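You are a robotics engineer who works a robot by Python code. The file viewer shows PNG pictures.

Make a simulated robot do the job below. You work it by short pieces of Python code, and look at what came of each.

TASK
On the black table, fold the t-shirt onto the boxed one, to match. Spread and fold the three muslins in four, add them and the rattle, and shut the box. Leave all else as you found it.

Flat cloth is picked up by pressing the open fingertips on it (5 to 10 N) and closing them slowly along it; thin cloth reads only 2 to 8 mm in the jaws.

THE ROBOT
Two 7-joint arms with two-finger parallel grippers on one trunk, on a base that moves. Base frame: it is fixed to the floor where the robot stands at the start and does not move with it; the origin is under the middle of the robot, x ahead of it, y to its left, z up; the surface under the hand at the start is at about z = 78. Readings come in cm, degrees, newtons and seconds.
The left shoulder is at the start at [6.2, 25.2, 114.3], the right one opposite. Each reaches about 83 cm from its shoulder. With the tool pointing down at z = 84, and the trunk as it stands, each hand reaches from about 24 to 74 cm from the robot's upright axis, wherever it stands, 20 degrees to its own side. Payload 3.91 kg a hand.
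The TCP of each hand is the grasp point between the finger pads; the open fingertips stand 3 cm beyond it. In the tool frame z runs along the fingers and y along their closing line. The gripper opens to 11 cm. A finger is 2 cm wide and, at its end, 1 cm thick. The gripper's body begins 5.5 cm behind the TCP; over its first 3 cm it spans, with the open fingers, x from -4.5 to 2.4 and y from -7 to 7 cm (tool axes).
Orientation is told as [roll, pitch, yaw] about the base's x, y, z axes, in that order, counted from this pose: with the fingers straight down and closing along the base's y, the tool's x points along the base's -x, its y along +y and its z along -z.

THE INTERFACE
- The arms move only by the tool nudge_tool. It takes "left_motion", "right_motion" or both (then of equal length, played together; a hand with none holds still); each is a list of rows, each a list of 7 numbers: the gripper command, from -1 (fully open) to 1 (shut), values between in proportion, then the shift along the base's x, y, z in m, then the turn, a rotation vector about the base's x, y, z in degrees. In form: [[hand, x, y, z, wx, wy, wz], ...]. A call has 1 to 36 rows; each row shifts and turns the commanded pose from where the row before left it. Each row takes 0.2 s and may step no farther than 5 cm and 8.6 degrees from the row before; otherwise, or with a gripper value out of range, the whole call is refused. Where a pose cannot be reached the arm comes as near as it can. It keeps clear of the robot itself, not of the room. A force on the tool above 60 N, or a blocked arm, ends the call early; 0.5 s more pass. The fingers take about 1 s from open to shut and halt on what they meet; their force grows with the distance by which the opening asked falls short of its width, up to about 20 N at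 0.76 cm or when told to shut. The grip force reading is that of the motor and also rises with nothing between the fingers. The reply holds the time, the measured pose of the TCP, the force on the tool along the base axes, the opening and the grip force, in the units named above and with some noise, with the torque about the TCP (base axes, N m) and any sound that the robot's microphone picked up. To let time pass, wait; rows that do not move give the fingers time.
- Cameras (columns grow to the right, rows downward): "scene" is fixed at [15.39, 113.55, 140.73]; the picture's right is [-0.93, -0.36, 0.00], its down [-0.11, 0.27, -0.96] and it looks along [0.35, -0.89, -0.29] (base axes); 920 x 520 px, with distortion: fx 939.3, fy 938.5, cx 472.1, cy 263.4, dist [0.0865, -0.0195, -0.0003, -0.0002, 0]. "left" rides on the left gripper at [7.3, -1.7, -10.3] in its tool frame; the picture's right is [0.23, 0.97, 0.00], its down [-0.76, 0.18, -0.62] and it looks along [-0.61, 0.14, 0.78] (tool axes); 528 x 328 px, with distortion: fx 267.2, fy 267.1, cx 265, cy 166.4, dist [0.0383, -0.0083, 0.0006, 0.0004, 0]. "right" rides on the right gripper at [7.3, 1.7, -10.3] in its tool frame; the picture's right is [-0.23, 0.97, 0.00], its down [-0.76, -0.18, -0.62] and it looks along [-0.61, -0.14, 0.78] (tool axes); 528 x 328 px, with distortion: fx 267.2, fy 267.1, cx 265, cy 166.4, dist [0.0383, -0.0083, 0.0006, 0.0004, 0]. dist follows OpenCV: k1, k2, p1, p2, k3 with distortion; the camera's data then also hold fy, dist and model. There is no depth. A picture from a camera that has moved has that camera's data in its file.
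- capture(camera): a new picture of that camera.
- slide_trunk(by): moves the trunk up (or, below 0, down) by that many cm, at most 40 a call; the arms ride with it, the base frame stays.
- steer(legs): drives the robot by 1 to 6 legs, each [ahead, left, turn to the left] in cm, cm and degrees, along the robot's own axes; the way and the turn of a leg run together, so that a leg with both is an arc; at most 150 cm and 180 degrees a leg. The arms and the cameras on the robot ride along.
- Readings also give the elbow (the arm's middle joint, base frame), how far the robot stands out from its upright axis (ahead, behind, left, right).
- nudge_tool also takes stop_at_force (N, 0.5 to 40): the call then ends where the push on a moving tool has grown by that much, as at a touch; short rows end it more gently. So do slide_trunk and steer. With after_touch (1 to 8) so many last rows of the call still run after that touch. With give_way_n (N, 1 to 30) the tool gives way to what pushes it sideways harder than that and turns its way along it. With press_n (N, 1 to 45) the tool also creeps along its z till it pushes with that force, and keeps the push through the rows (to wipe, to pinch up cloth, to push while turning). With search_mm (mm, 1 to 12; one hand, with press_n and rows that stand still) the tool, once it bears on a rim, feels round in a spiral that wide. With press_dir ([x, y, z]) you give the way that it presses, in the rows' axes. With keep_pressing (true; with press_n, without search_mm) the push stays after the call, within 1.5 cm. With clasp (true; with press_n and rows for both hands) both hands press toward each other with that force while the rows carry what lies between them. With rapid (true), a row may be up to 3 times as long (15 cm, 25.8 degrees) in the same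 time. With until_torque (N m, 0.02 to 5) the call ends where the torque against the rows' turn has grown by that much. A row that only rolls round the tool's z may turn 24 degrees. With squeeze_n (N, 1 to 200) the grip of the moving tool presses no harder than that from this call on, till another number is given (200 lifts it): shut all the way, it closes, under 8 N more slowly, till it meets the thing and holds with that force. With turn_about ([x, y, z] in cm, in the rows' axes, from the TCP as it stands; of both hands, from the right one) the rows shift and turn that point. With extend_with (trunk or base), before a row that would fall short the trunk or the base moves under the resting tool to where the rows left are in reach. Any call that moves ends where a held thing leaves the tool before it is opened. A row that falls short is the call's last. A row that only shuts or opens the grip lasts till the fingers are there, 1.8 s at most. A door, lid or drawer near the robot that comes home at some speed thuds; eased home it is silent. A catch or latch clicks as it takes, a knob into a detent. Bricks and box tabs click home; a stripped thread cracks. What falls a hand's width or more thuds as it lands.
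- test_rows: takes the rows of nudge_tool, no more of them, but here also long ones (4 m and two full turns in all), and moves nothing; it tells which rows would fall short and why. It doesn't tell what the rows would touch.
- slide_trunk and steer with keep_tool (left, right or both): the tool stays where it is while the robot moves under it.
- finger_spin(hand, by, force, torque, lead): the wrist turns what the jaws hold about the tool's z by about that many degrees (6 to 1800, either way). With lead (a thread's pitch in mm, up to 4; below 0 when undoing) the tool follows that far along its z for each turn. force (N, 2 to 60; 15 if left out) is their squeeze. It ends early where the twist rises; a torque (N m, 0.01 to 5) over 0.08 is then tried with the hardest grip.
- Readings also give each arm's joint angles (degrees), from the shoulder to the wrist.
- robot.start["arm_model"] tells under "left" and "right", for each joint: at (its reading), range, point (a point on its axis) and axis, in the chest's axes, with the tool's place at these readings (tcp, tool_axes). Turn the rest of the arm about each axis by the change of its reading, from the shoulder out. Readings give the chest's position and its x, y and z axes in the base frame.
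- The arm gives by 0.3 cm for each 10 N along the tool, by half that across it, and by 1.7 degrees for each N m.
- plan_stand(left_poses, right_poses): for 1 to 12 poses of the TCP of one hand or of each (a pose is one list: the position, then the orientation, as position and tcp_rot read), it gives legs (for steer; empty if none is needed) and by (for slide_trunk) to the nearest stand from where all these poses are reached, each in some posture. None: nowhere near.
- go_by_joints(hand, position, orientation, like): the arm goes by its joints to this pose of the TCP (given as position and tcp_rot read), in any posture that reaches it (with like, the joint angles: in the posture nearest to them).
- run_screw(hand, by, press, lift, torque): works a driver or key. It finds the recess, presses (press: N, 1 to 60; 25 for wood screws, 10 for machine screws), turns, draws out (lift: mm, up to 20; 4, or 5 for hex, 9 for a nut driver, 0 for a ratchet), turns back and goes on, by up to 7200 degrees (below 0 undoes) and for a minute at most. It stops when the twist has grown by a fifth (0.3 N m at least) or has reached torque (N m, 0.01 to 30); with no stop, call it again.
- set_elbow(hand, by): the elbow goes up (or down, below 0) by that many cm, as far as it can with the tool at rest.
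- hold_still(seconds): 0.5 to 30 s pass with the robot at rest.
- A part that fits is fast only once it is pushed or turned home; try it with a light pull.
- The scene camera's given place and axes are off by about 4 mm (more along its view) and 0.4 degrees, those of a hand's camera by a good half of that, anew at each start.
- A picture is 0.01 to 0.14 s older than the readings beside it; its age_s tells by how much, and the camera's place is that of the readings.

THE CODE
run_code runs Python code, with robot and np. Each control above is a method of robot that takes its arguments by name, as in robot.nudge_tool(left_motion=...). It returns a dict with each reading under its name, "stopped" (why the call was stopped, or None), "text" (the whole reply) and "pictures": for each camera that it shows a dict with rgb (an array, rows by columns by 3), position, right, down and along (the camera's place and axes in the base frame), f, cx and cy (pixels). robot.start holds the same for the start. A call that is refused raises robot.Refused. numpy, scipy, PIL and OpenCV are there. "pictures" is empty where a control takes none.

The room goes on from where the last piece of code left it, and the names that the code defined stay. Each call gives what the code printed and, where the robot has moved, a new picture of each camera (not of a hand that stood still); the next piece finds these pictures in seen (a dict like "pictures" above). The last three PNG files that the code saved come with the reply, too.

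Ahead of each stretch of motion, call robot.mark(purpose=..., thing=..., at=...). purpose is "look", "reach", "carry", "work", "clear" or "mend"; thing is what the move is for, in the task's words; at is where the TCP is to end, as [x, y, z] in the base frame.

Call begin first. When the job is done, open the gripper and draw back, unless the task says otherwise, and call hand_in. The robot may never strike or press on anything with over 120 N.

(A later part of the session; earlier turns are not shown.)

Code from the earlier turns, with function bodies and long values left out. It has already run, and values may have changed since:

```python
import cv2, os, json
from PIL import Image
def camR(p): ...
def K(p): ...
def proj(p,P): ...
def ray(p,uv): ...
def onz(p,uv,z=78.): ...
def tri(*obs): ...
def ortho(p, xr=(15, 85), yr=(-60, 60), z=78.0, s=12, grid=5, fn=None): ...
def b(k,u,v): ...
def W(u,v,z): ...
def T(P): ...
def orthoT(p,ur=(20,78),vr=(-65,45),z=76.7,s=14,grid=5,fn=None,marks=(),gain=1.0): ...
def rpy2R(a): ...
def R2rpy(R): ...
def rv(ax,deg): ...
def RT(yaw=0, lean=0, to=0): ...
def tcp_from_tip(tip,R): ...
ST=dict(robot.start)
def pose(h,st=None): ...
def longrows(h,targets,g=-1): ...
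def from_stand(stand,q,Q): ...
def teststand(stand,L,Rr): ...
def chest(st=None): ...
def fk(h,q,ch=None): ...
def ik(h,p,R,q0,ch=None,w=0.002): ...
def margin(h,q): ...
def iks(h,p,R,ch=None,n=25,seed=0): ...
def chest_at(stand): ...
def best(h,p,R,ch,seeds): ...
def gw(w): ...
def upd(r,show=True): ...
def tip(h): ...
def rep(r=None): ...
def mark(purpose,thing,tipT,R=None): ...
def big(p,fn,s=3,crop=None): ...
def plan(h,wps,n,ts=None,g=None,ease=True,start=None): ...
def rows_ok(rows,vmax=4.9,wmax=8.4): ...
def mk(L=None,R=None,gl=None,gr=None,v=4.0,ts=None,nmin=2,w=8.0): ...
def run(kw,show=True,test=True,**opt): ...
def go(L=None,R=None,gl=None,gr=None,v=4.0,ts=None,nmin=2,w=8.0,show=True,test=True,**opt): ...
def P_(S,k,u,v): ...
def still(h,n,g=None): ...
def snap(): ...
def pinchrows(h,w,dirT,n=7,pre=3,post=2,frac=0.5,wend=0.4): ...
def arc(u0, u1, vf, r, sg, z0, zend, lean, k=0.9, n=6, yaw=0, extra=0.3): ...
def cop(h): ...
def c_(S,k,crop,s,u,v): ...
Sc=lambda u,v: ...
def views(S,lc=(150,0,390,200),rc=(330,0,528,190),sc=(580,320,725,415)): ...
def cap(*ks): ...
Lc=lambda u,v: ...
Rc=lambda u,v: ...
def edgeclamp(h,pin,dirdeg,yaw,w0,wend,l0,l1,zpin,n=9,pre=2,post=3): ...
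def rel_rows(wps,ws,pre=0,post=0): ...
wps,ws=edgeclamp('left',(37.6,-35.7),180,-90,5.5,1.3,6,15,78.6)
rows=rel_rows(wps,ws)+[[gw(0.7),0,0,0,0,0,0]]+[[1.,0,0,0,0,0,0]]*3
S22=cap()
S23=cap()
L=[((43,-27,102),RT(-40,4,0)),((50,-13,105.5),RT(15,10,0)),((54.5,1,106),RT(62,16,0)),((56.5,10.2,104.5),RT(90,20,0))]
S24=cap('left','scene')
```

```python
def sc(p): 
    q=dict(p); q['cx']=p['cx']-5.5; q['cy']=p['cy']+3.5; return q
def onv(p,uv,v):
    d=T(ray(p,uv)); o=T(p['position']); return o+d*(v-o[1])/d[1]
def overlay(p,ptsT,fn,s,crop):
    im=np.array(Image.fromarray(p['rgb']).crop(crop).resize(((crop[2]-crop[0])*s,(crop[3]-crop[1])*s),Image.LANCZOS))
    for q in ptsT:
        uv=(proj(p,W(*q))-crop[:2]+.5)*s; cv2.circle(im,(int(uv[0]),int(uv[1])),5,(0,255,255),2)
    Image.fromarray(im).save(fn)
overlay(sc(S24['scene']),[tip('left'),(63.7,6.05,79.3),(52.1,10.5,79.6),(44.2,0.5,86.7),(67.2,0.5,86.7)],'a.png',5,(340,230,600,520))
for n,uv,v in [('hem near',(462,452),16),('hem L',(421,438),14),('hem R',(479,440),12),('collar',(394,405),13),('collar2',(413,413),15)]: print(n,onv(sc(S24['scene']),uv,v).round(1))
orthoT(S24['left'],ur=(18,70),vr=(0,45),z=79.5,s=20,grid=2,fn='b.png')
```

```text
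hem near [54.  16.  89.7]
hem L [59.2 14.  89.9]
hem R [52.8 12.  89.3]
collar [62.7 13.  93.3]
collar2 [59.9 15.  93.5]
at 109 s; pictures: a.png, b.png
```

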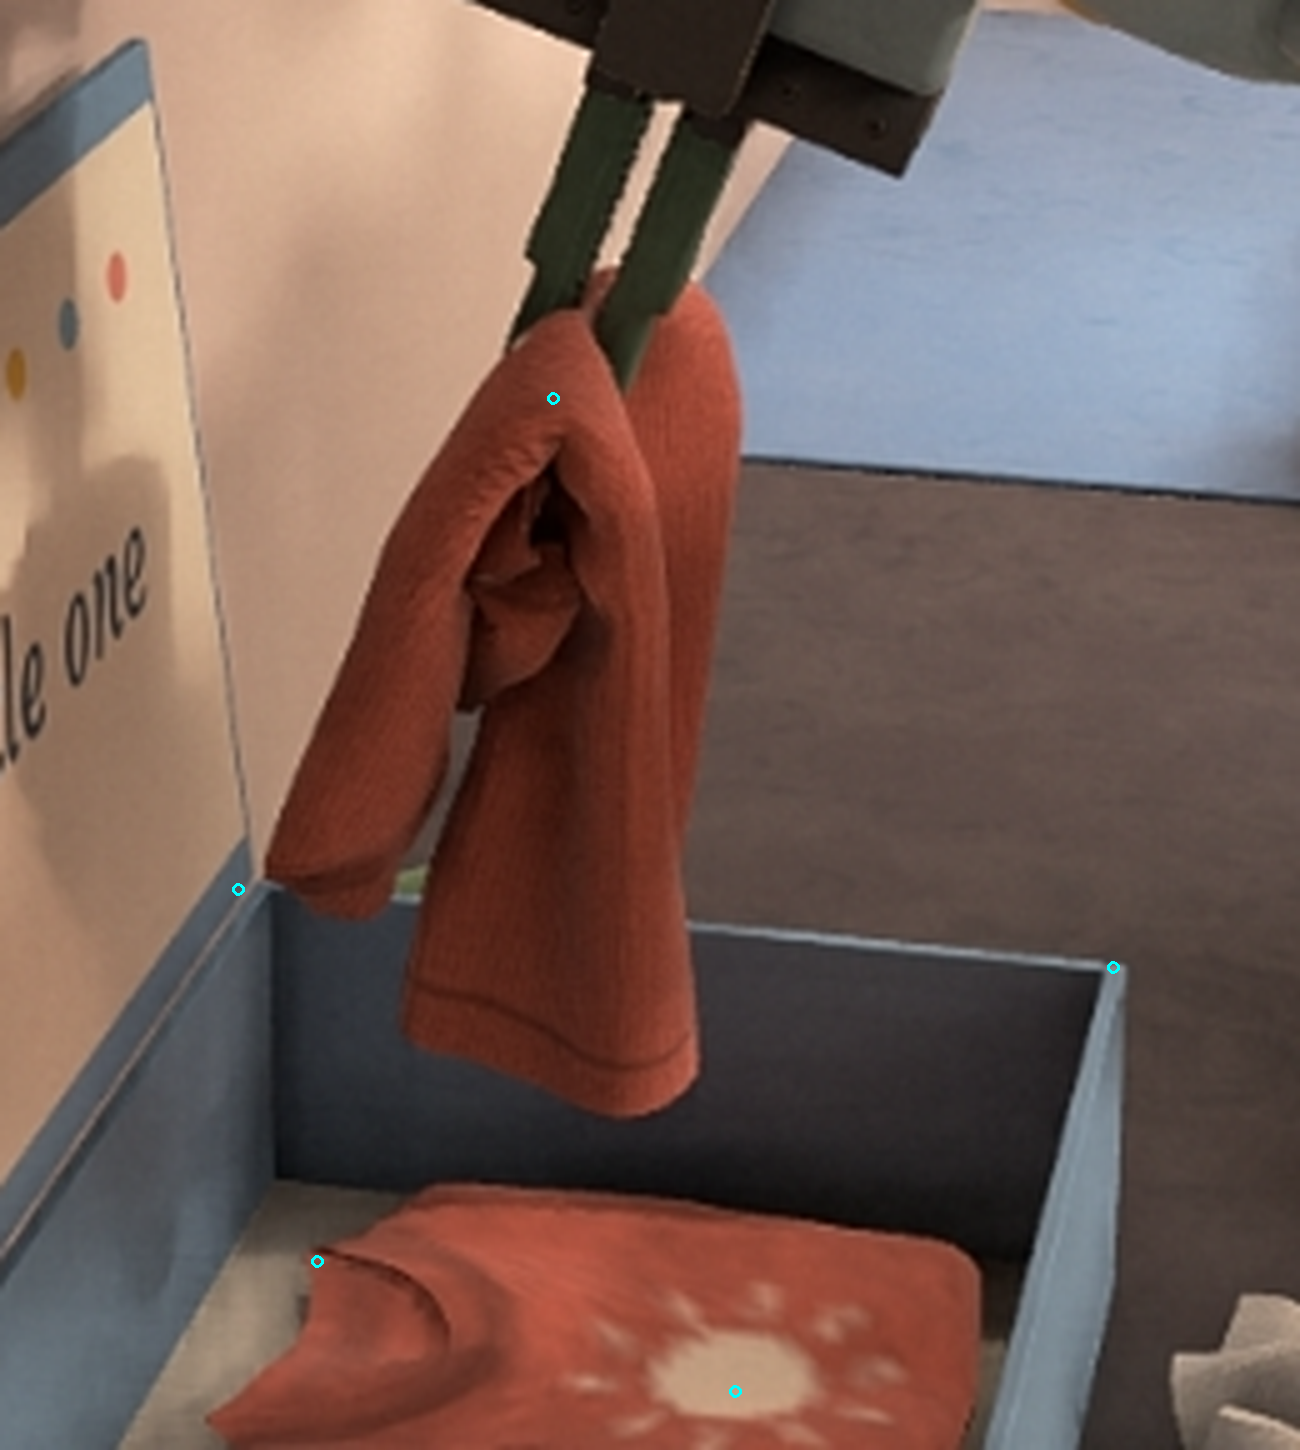

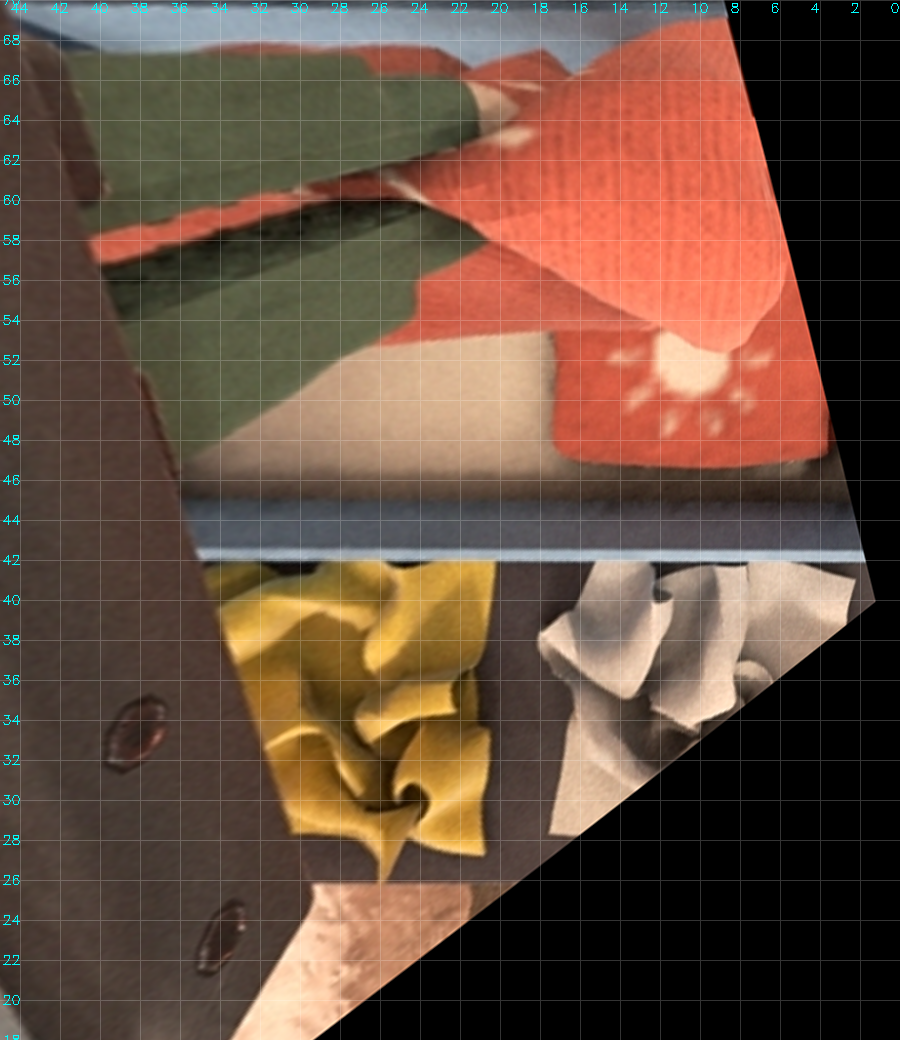

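```python
for uv in [(369,238),(390,400),(393,407),(565,423)]: print(onv(sc(S24['scene']),uv,0.5).round(1))
L=[((57,10.3,99),RT(90,27,0)),((58.5,10.3,96),RT(90,33,0)),((62.3,10.3,95.4),RT(90,38,0))]
r=go(L=L,nmin=12,v=2.0)
S25=cap('left','scene'); big(S25['scene'],'a.png',5,(340,280,600,520))
```

```text
[ 69.    0.5 109.7]
[66.8  0.5 87.8]
[66.4  0.5 86.8]
[43.8  0.5 86.7]
  > left joints allow a turn about the tool's z of: [310.0, -20.0]
 t=112.4 left: tip [62.28 10.29 95.35] rot [-38.2, -0.1, 99.9] F [-0.2, -0.3, -0.6] open 0.59 gf 13.0 q [107, 91, -84, 118, 59, -62, 143] el [ 25.  30. 114.]
 t=112.4 right: tip [ 32.05 -57.95  97.02] rot [0.1, 0.0, 34.8] F [-0.3, -0.2, -0.4] open 3.16 gf 0.0 q [133, 55, -101, 124, -80, 87, -154] el [ 10. -80. 120.]
at 113 s; pictures: scene, left, a.png
```

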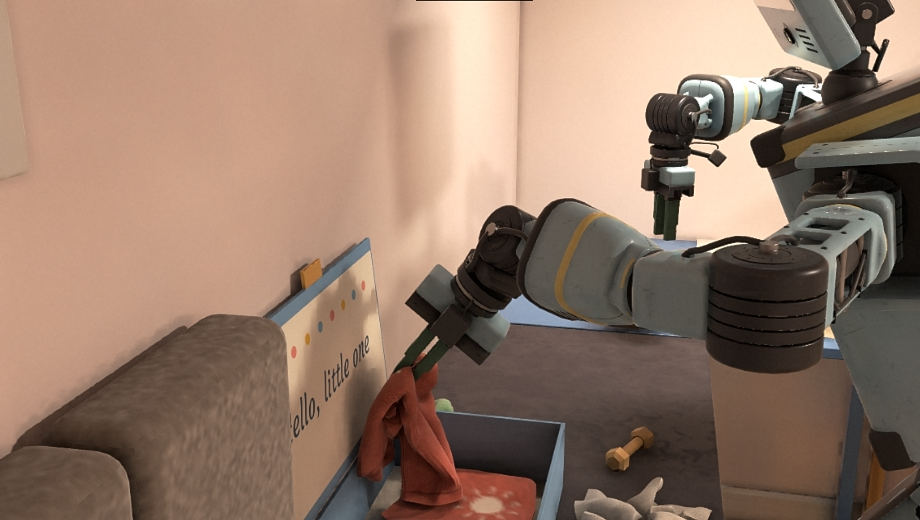

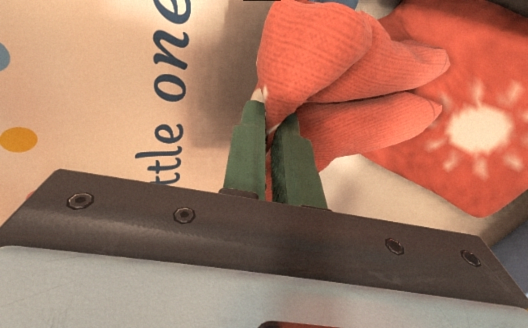

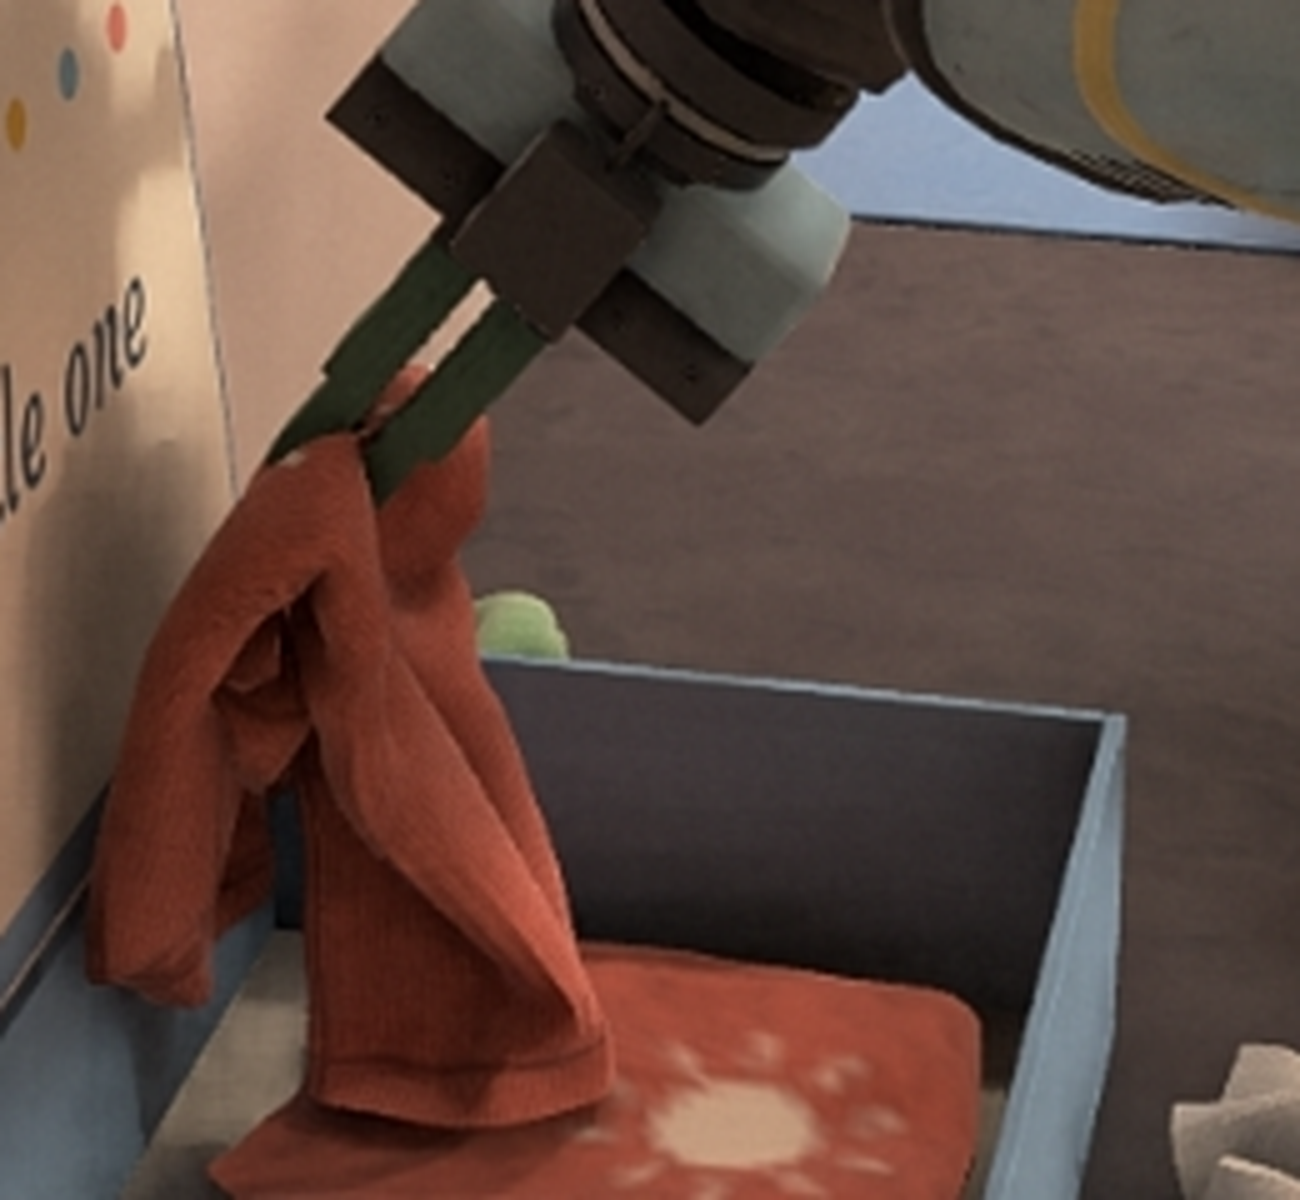

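```python
mark('mend','t-shirt',(62.3,10.3,98),RT(90,38,0))
r=go(L=[((62.0,10.3,97.8),RT(90,38,0))],nmin=6)
S26=cap('left','scene'); big(S26['scene'],'a.png',5,(340,280,600,520)); big(S26['left'],'b.png',4,(200,0,528,240))
```

```text
> left joints allow a turn about the tool's z of: [310.0, -30.0]
 t=114.5 left: tip [62.   10.35 97.77] rot [-37.7, 0.1, 100.0] F [-0.4, -0.3, -0.5] open 0.59 gf 14.0 q [109, 91, -81, 119, 63, -65, 141] el [ 25.  30. 114.]
 t=114.5 right: tip [ 32.05 -57.95  97.02] rot [0.1, 0.0, 34.8] F [-0.3, -0.2, -0.4] open 3.16 gf 0.1 q [133, 55, -101, 124, -80, 87, -154] el [ 10. -80. 120.]
at 115 s; pictures: scene, left, a.png, b.png
```

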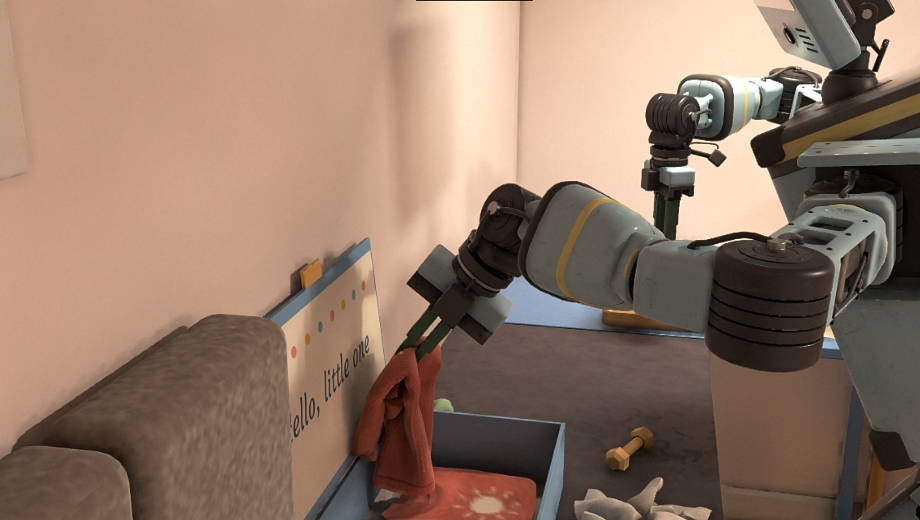

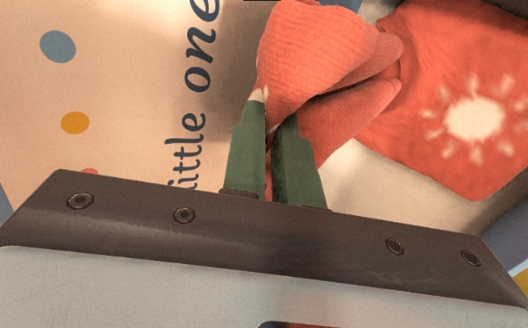

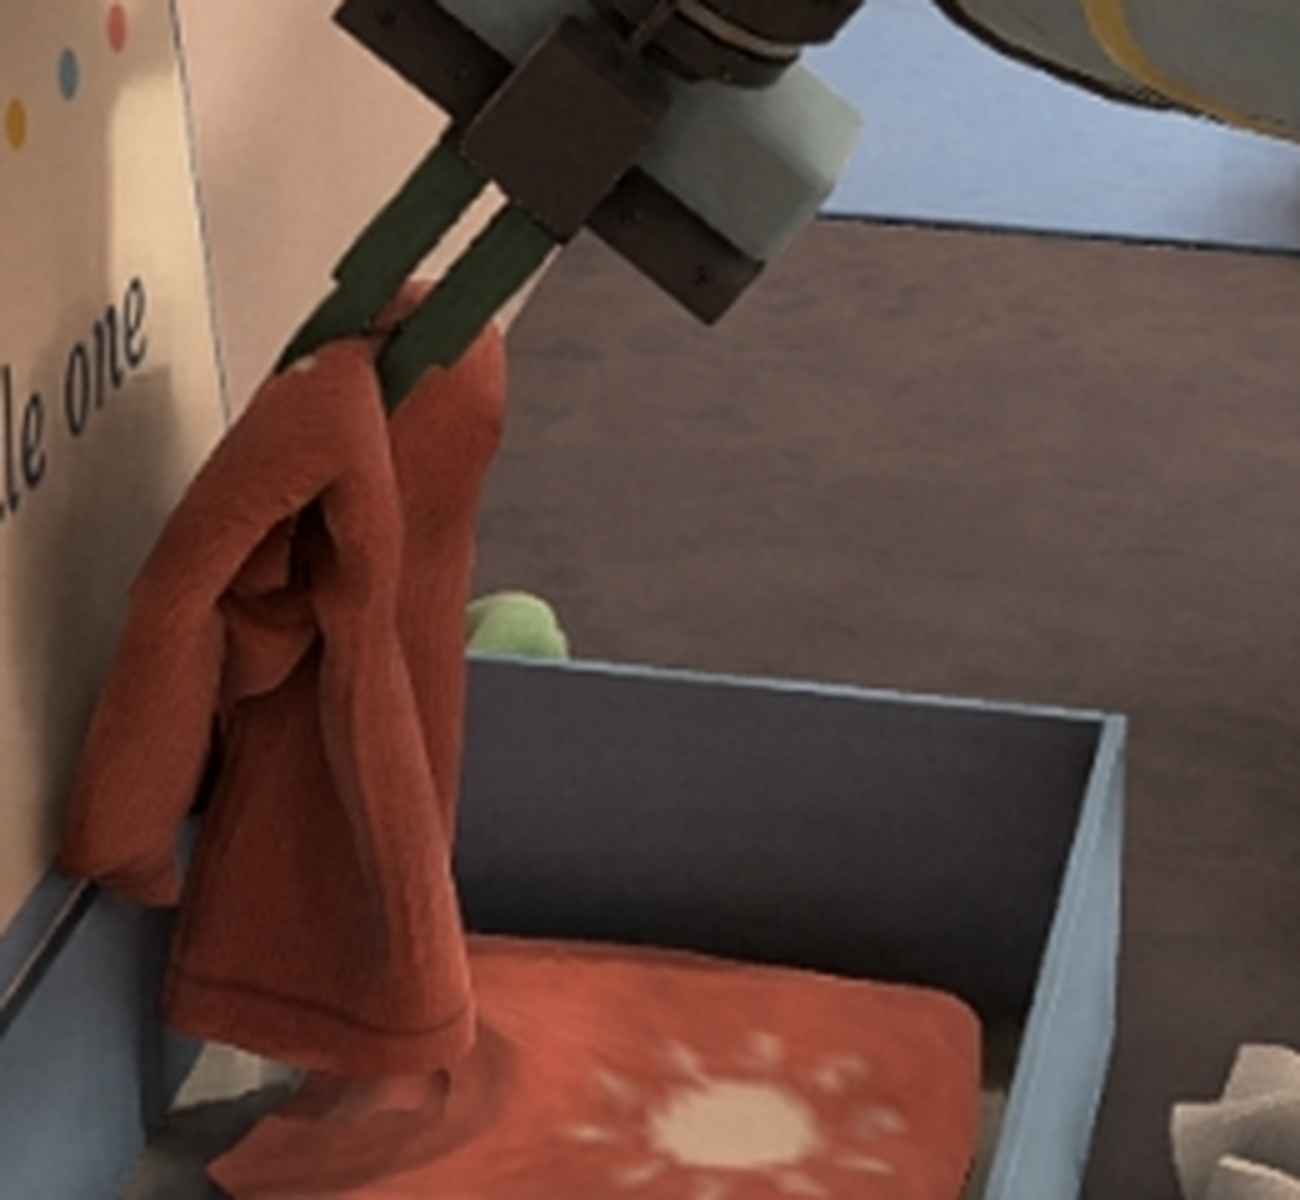

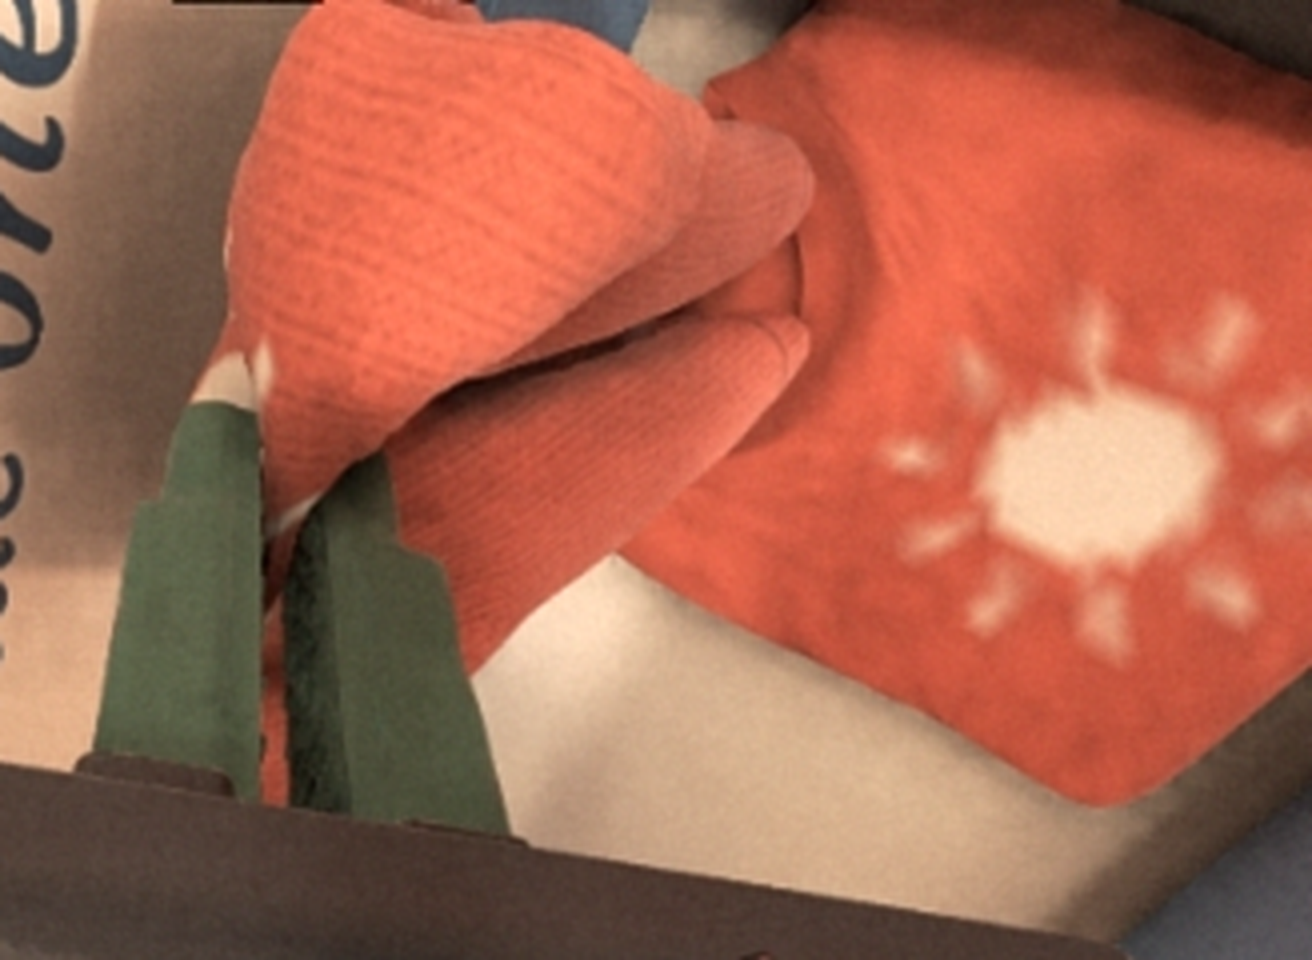

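```python
mark('mend','t-shirt',(58,10.3,98.5),RT(90,-4,0))
r=go(L=[((59.5,10.3,98.6),RT(90,15,0)),((58,10.3,98.6),RT(90,4,180))],nmin=8,w=7)
S27=cap('left','scene'); big(S27['scene'],'a.png',5,(340,280,600,520)); big(S27['left'],'b.png',4,(150,0,478,240))
```

```text
> left joints allow a turn about the tool's z of: [290.0, -40.0]
 t=117.1 left: tip [57.98 10.23 98.67] rot [3.6, 0.1, 100.0] F [-0.2, -0.4, -0.2] open 0.59 gf 13.5 q [119, 74, -83, 93, 93, -103, 126] el [ 33.  25. 115.]
 t=117.1 right: tip [ 32.05 -57.95  97.02] rot [0.1, 0.0, 34.8] F [-0.4, -0.2, -0.6] open 3.16 gf 0.0 q [133, 55, -101, 124, -80, 87, -154] el [ 10. -80. 120.]
at 117 s; pictures: scene, left, a.png, b.png
```

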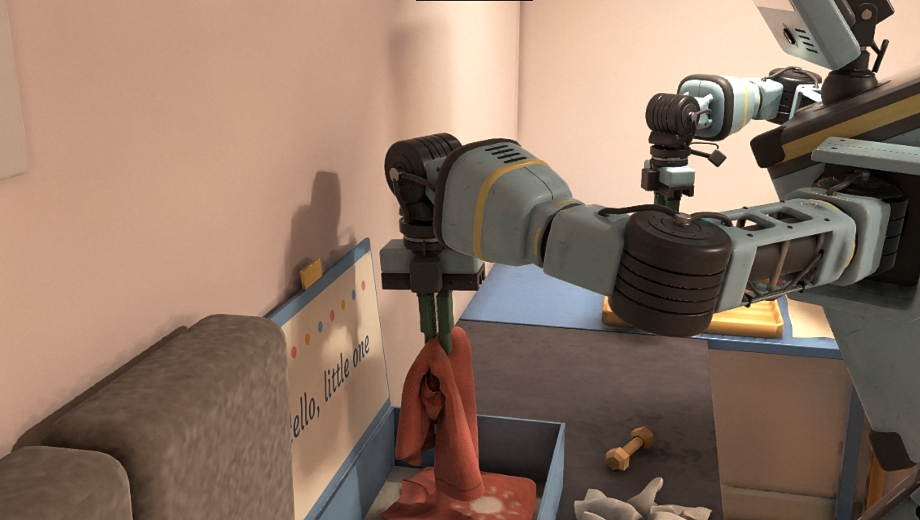

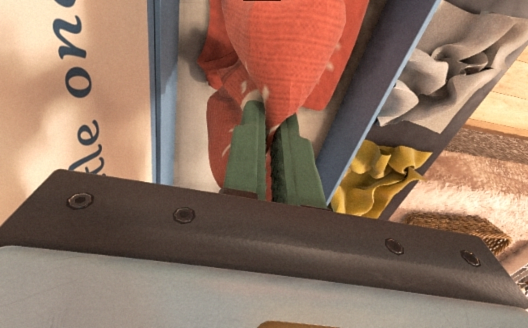

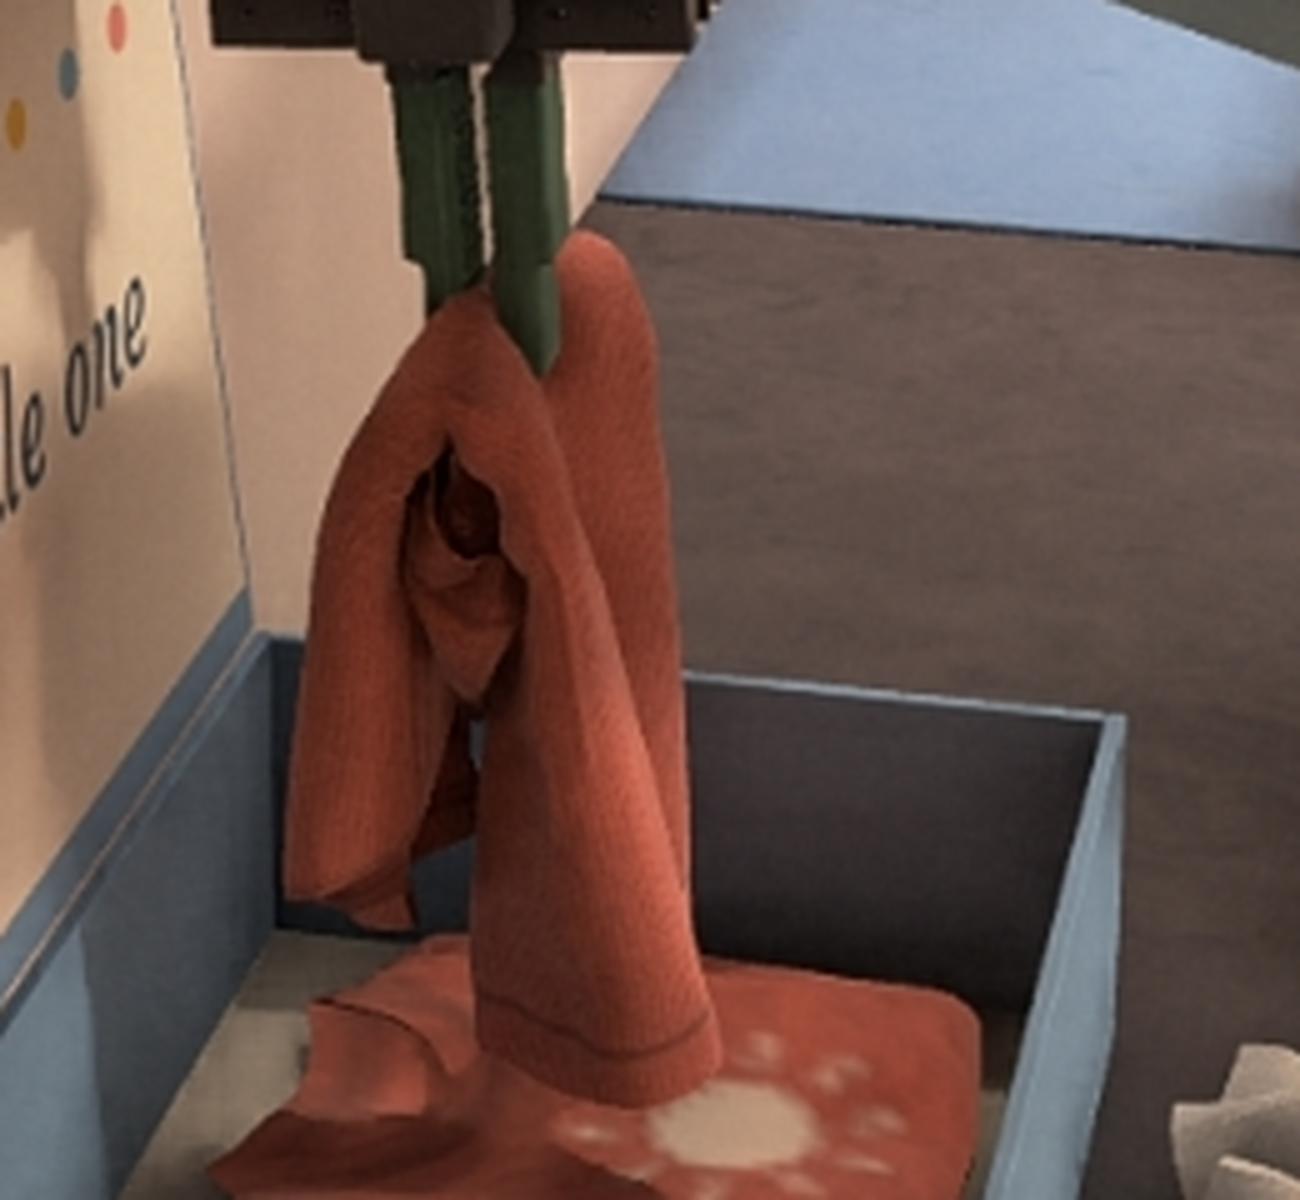

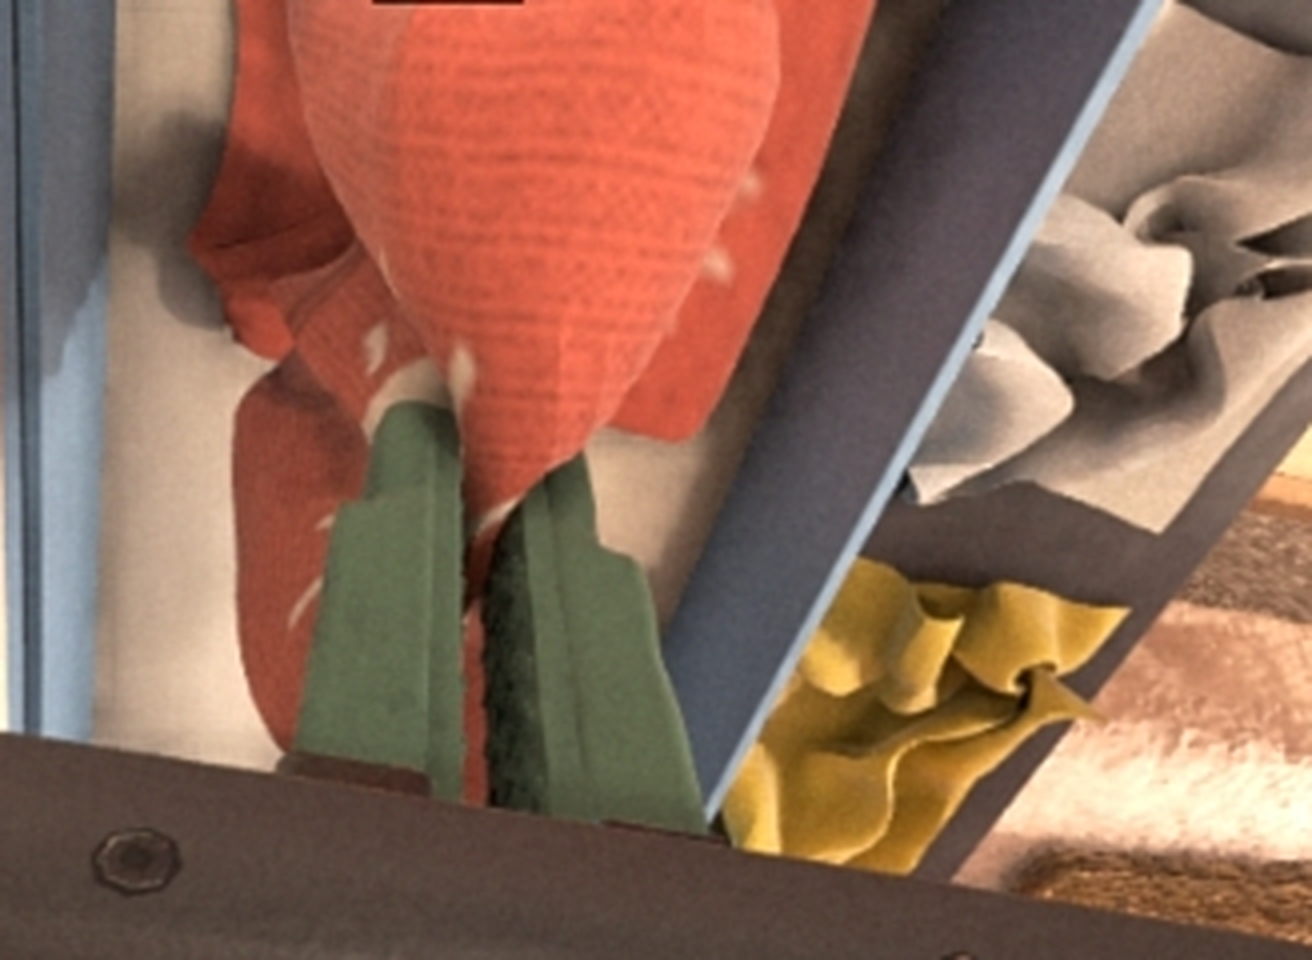

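```python
X,e=tri(c_(S26,'left',(200,0),4,805,340),(sc(S26['scene']),(340+472/5,280+1045/5))); print('S26 near lobe',T(X).round(1),e)
for nm,S,uvs,z in [('S26',S26,[(400,1072),(472,1045),(170,1020)],81.7),('S27',S27,[(630,1105),(720,1065),(478,1050)],82.4)]:
    print(nm,[T(onz(sc(S['scene']),(340+u/5,280+v/5),z)).round(1).tolist() for u,v in uvs])
print('S24',[T(onz(sc(S24['scene']),(340+u/5,230+v/5),88.4)).round(1).tolist() for u,v in [(620,1112),(697,1070),(405,1030)]])
print('S23',[T(onz(sc(S23['scene']),(560+u/9,260+v/9),80.5)).round(1).tolist() for u,v in [(670,1080),(560,1040),(515,900),(815,975),(835,915)]])
print('S23 right',[T(onz(*c_(S23,'right',(300,0),5,u,v),80.5)).round(1).tolist() for u,v in [(535,555),(580,520),(780,470)]])
print('collar S27',[T(onz(sc(S27['scene']),(340+u/5,280+v/5),86.6)).round(1).tolist() for u,v in [(290,890),(405,925),(470,835)]])
im=S27['scene']['rgb'][320:520,380:520].astype(float); im=np.clip((im/255)**0.7*330-20,0,255).astype(np.uint8)
Image.fromarray(im).resize((140*7,200*7),Image.LANCZOS).save('a.png')
```

```text
S26 near lobe [58.7  9.7 80.9] [0.012464242500837941, 0.012464242500846615]
S26 [[59.8, 12.5, 81.7], [58.4, 11.0, 81.7], [65.9, 11.3, 81.7]]
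S27 [[53.9, 14.0, 82.4], [52.2, 11.9, 82.4], [57.9, 12.3, 82.4]]
S24 [[54.2, 13.6, 88.4], [52.9, 11.3, 88.4], [60.1, 10.6, 88.4]]
S23 [[35.7, -29.1, 80.5], [37.6, -30.5, 80.5], [38.7, -36.7, 80.5], [33.3, -34.3, 80.5], [33.0, -37.2, 80.5]]
S23 right [[36.0, -39.6, 80.5], [34.9, -39.0, 80.5], [32.9, -35.3, 80.5]]
collar S27 [[62.3, 13.2, 86.6], [59.2, 14.2, 86.6], [58.7, 9.7, 86.6]]
at 117 s; pictures: a.png
```

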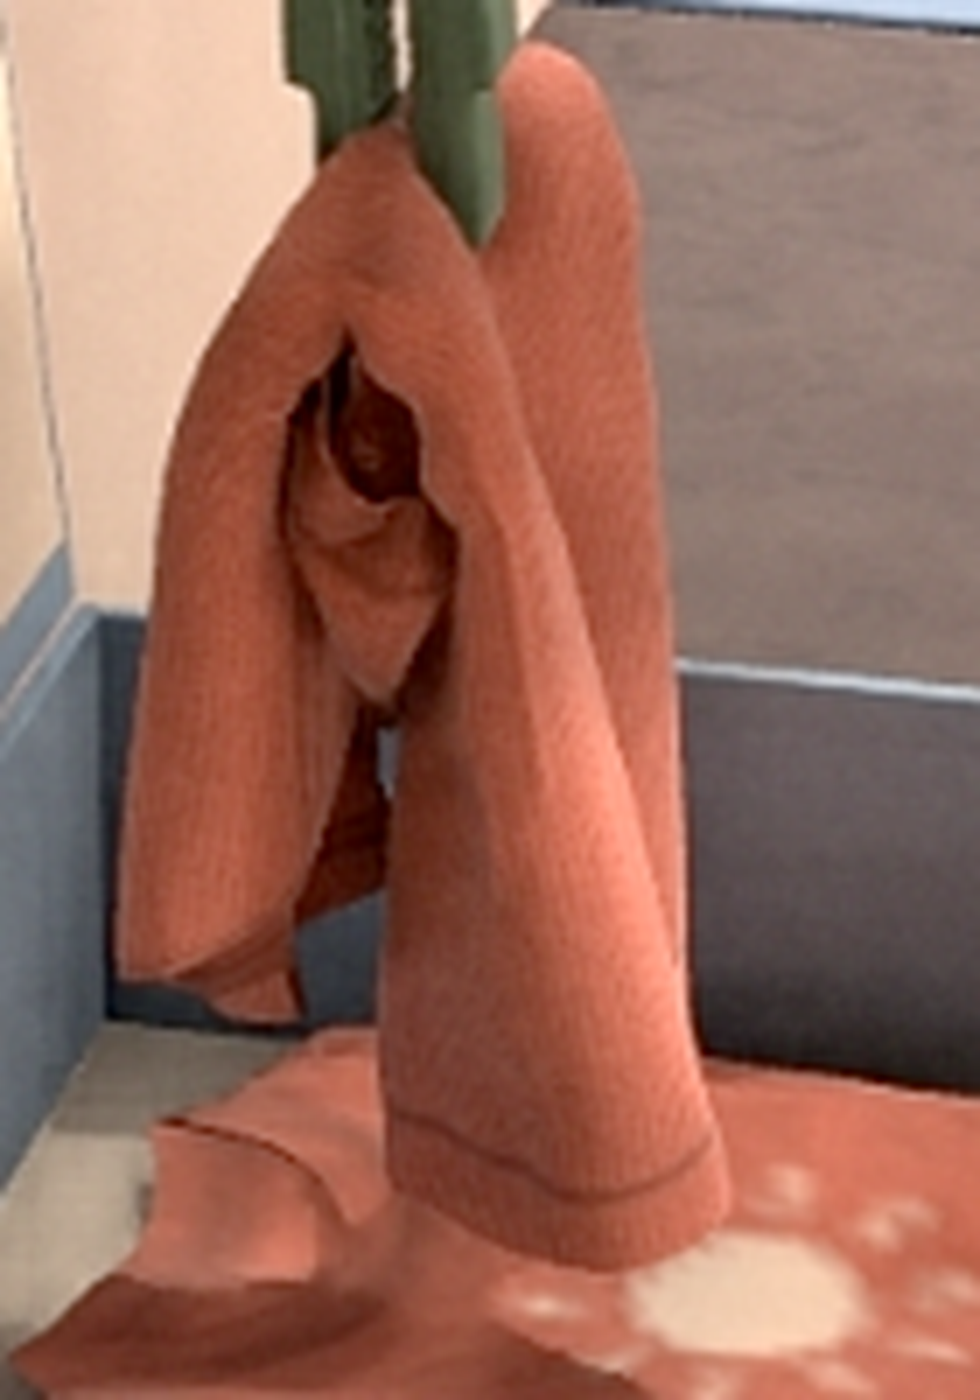

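```python
for lean in (15,22,28):
    kw=mk(L=[((49,10.3,98),RT(90,lean,180))],nmin=10)
    print(lean,robot.test_rows(**kw)['text'])
    R=RT(90,lean,180); q,e=ik('left',tcp_from_tip(W(49,10.3,98),R),R,np.array(ST['left_joint angles'])); print(q.round(0),e,T(fk('left',q)[2][3]).round(0),T(fk('left',q)[2][5]).round(0))
```

```text
15 every row is in reach
[ 118.   82.  -84.  104.  103. -109.  132.] 0.00022203537583600312 [ 29.  28. 115.] [ 55.  10. 119.]
22 every row is in reach
[ 118.   78.  -85.   99.  106. -114.  131.] 0.00018428190534615707 [ 31.  26. 115.] [ 57.  10. 118.]
28 every row is in reach
[ 127.   75.  -97.   93.  110. -115.  129.] 0.0011427961701862557 [ 32.  25. 116.] [ 59.  10. 117.]
at 118 s; pictures: scene
```

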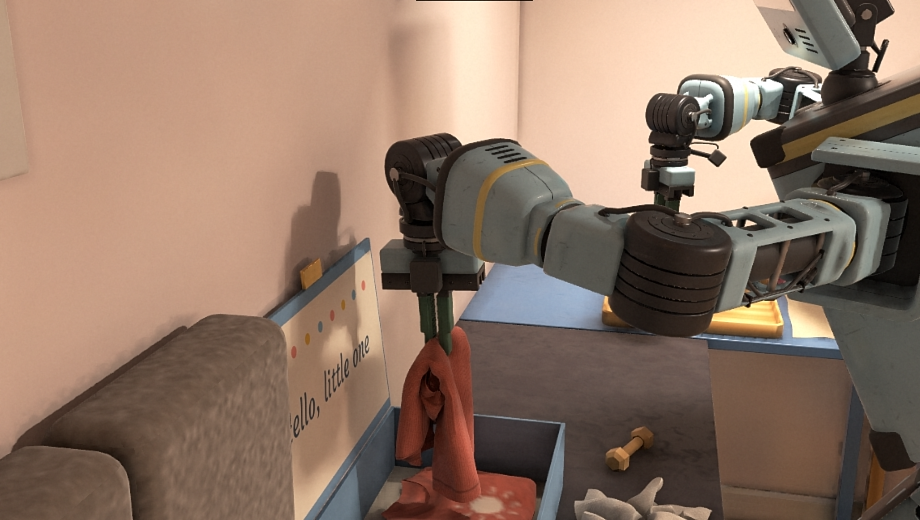

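```python
mark('mend','t-shirt',(45.5,10.3,98),RT(90,24,180))
r=go(L=[((51,10.3,98.6),RT(90,18,180)),((45.0,10.3,98),RT(90,24,180))],nmin=12,w=7)
S28=cap('left','scene'); big(S28['scene'],'a.png',5,(380,280,640,520)); big(S28['left'],'b.png',4,(150,0,478,240))
```

```text
> left joints allow a turn about the tool's z of: [300.0, -30.0]
 t=120.6 left: tip [45.01 10.32 97.98] rot [24.1, -0.1, 100.2] F [-0.2, 0.0, -0.5] open 0.58 gf 13.1 q [115, 83, -82, 106, 109, -114, 135] el [ 29.  28. 115.]
 t=120.6 right: tip [ 32.05 -57.96  97.02] rot [0.1, 0.0, 34.8] F [-0.3, -0.1, -0.5] open 3.16 gf 0.0 q [133, 55, -101, 124, -80, 87, -154] el [ 10. -80. 120.]
at 121 s; pictures: scene, left, a.png, b.png
```

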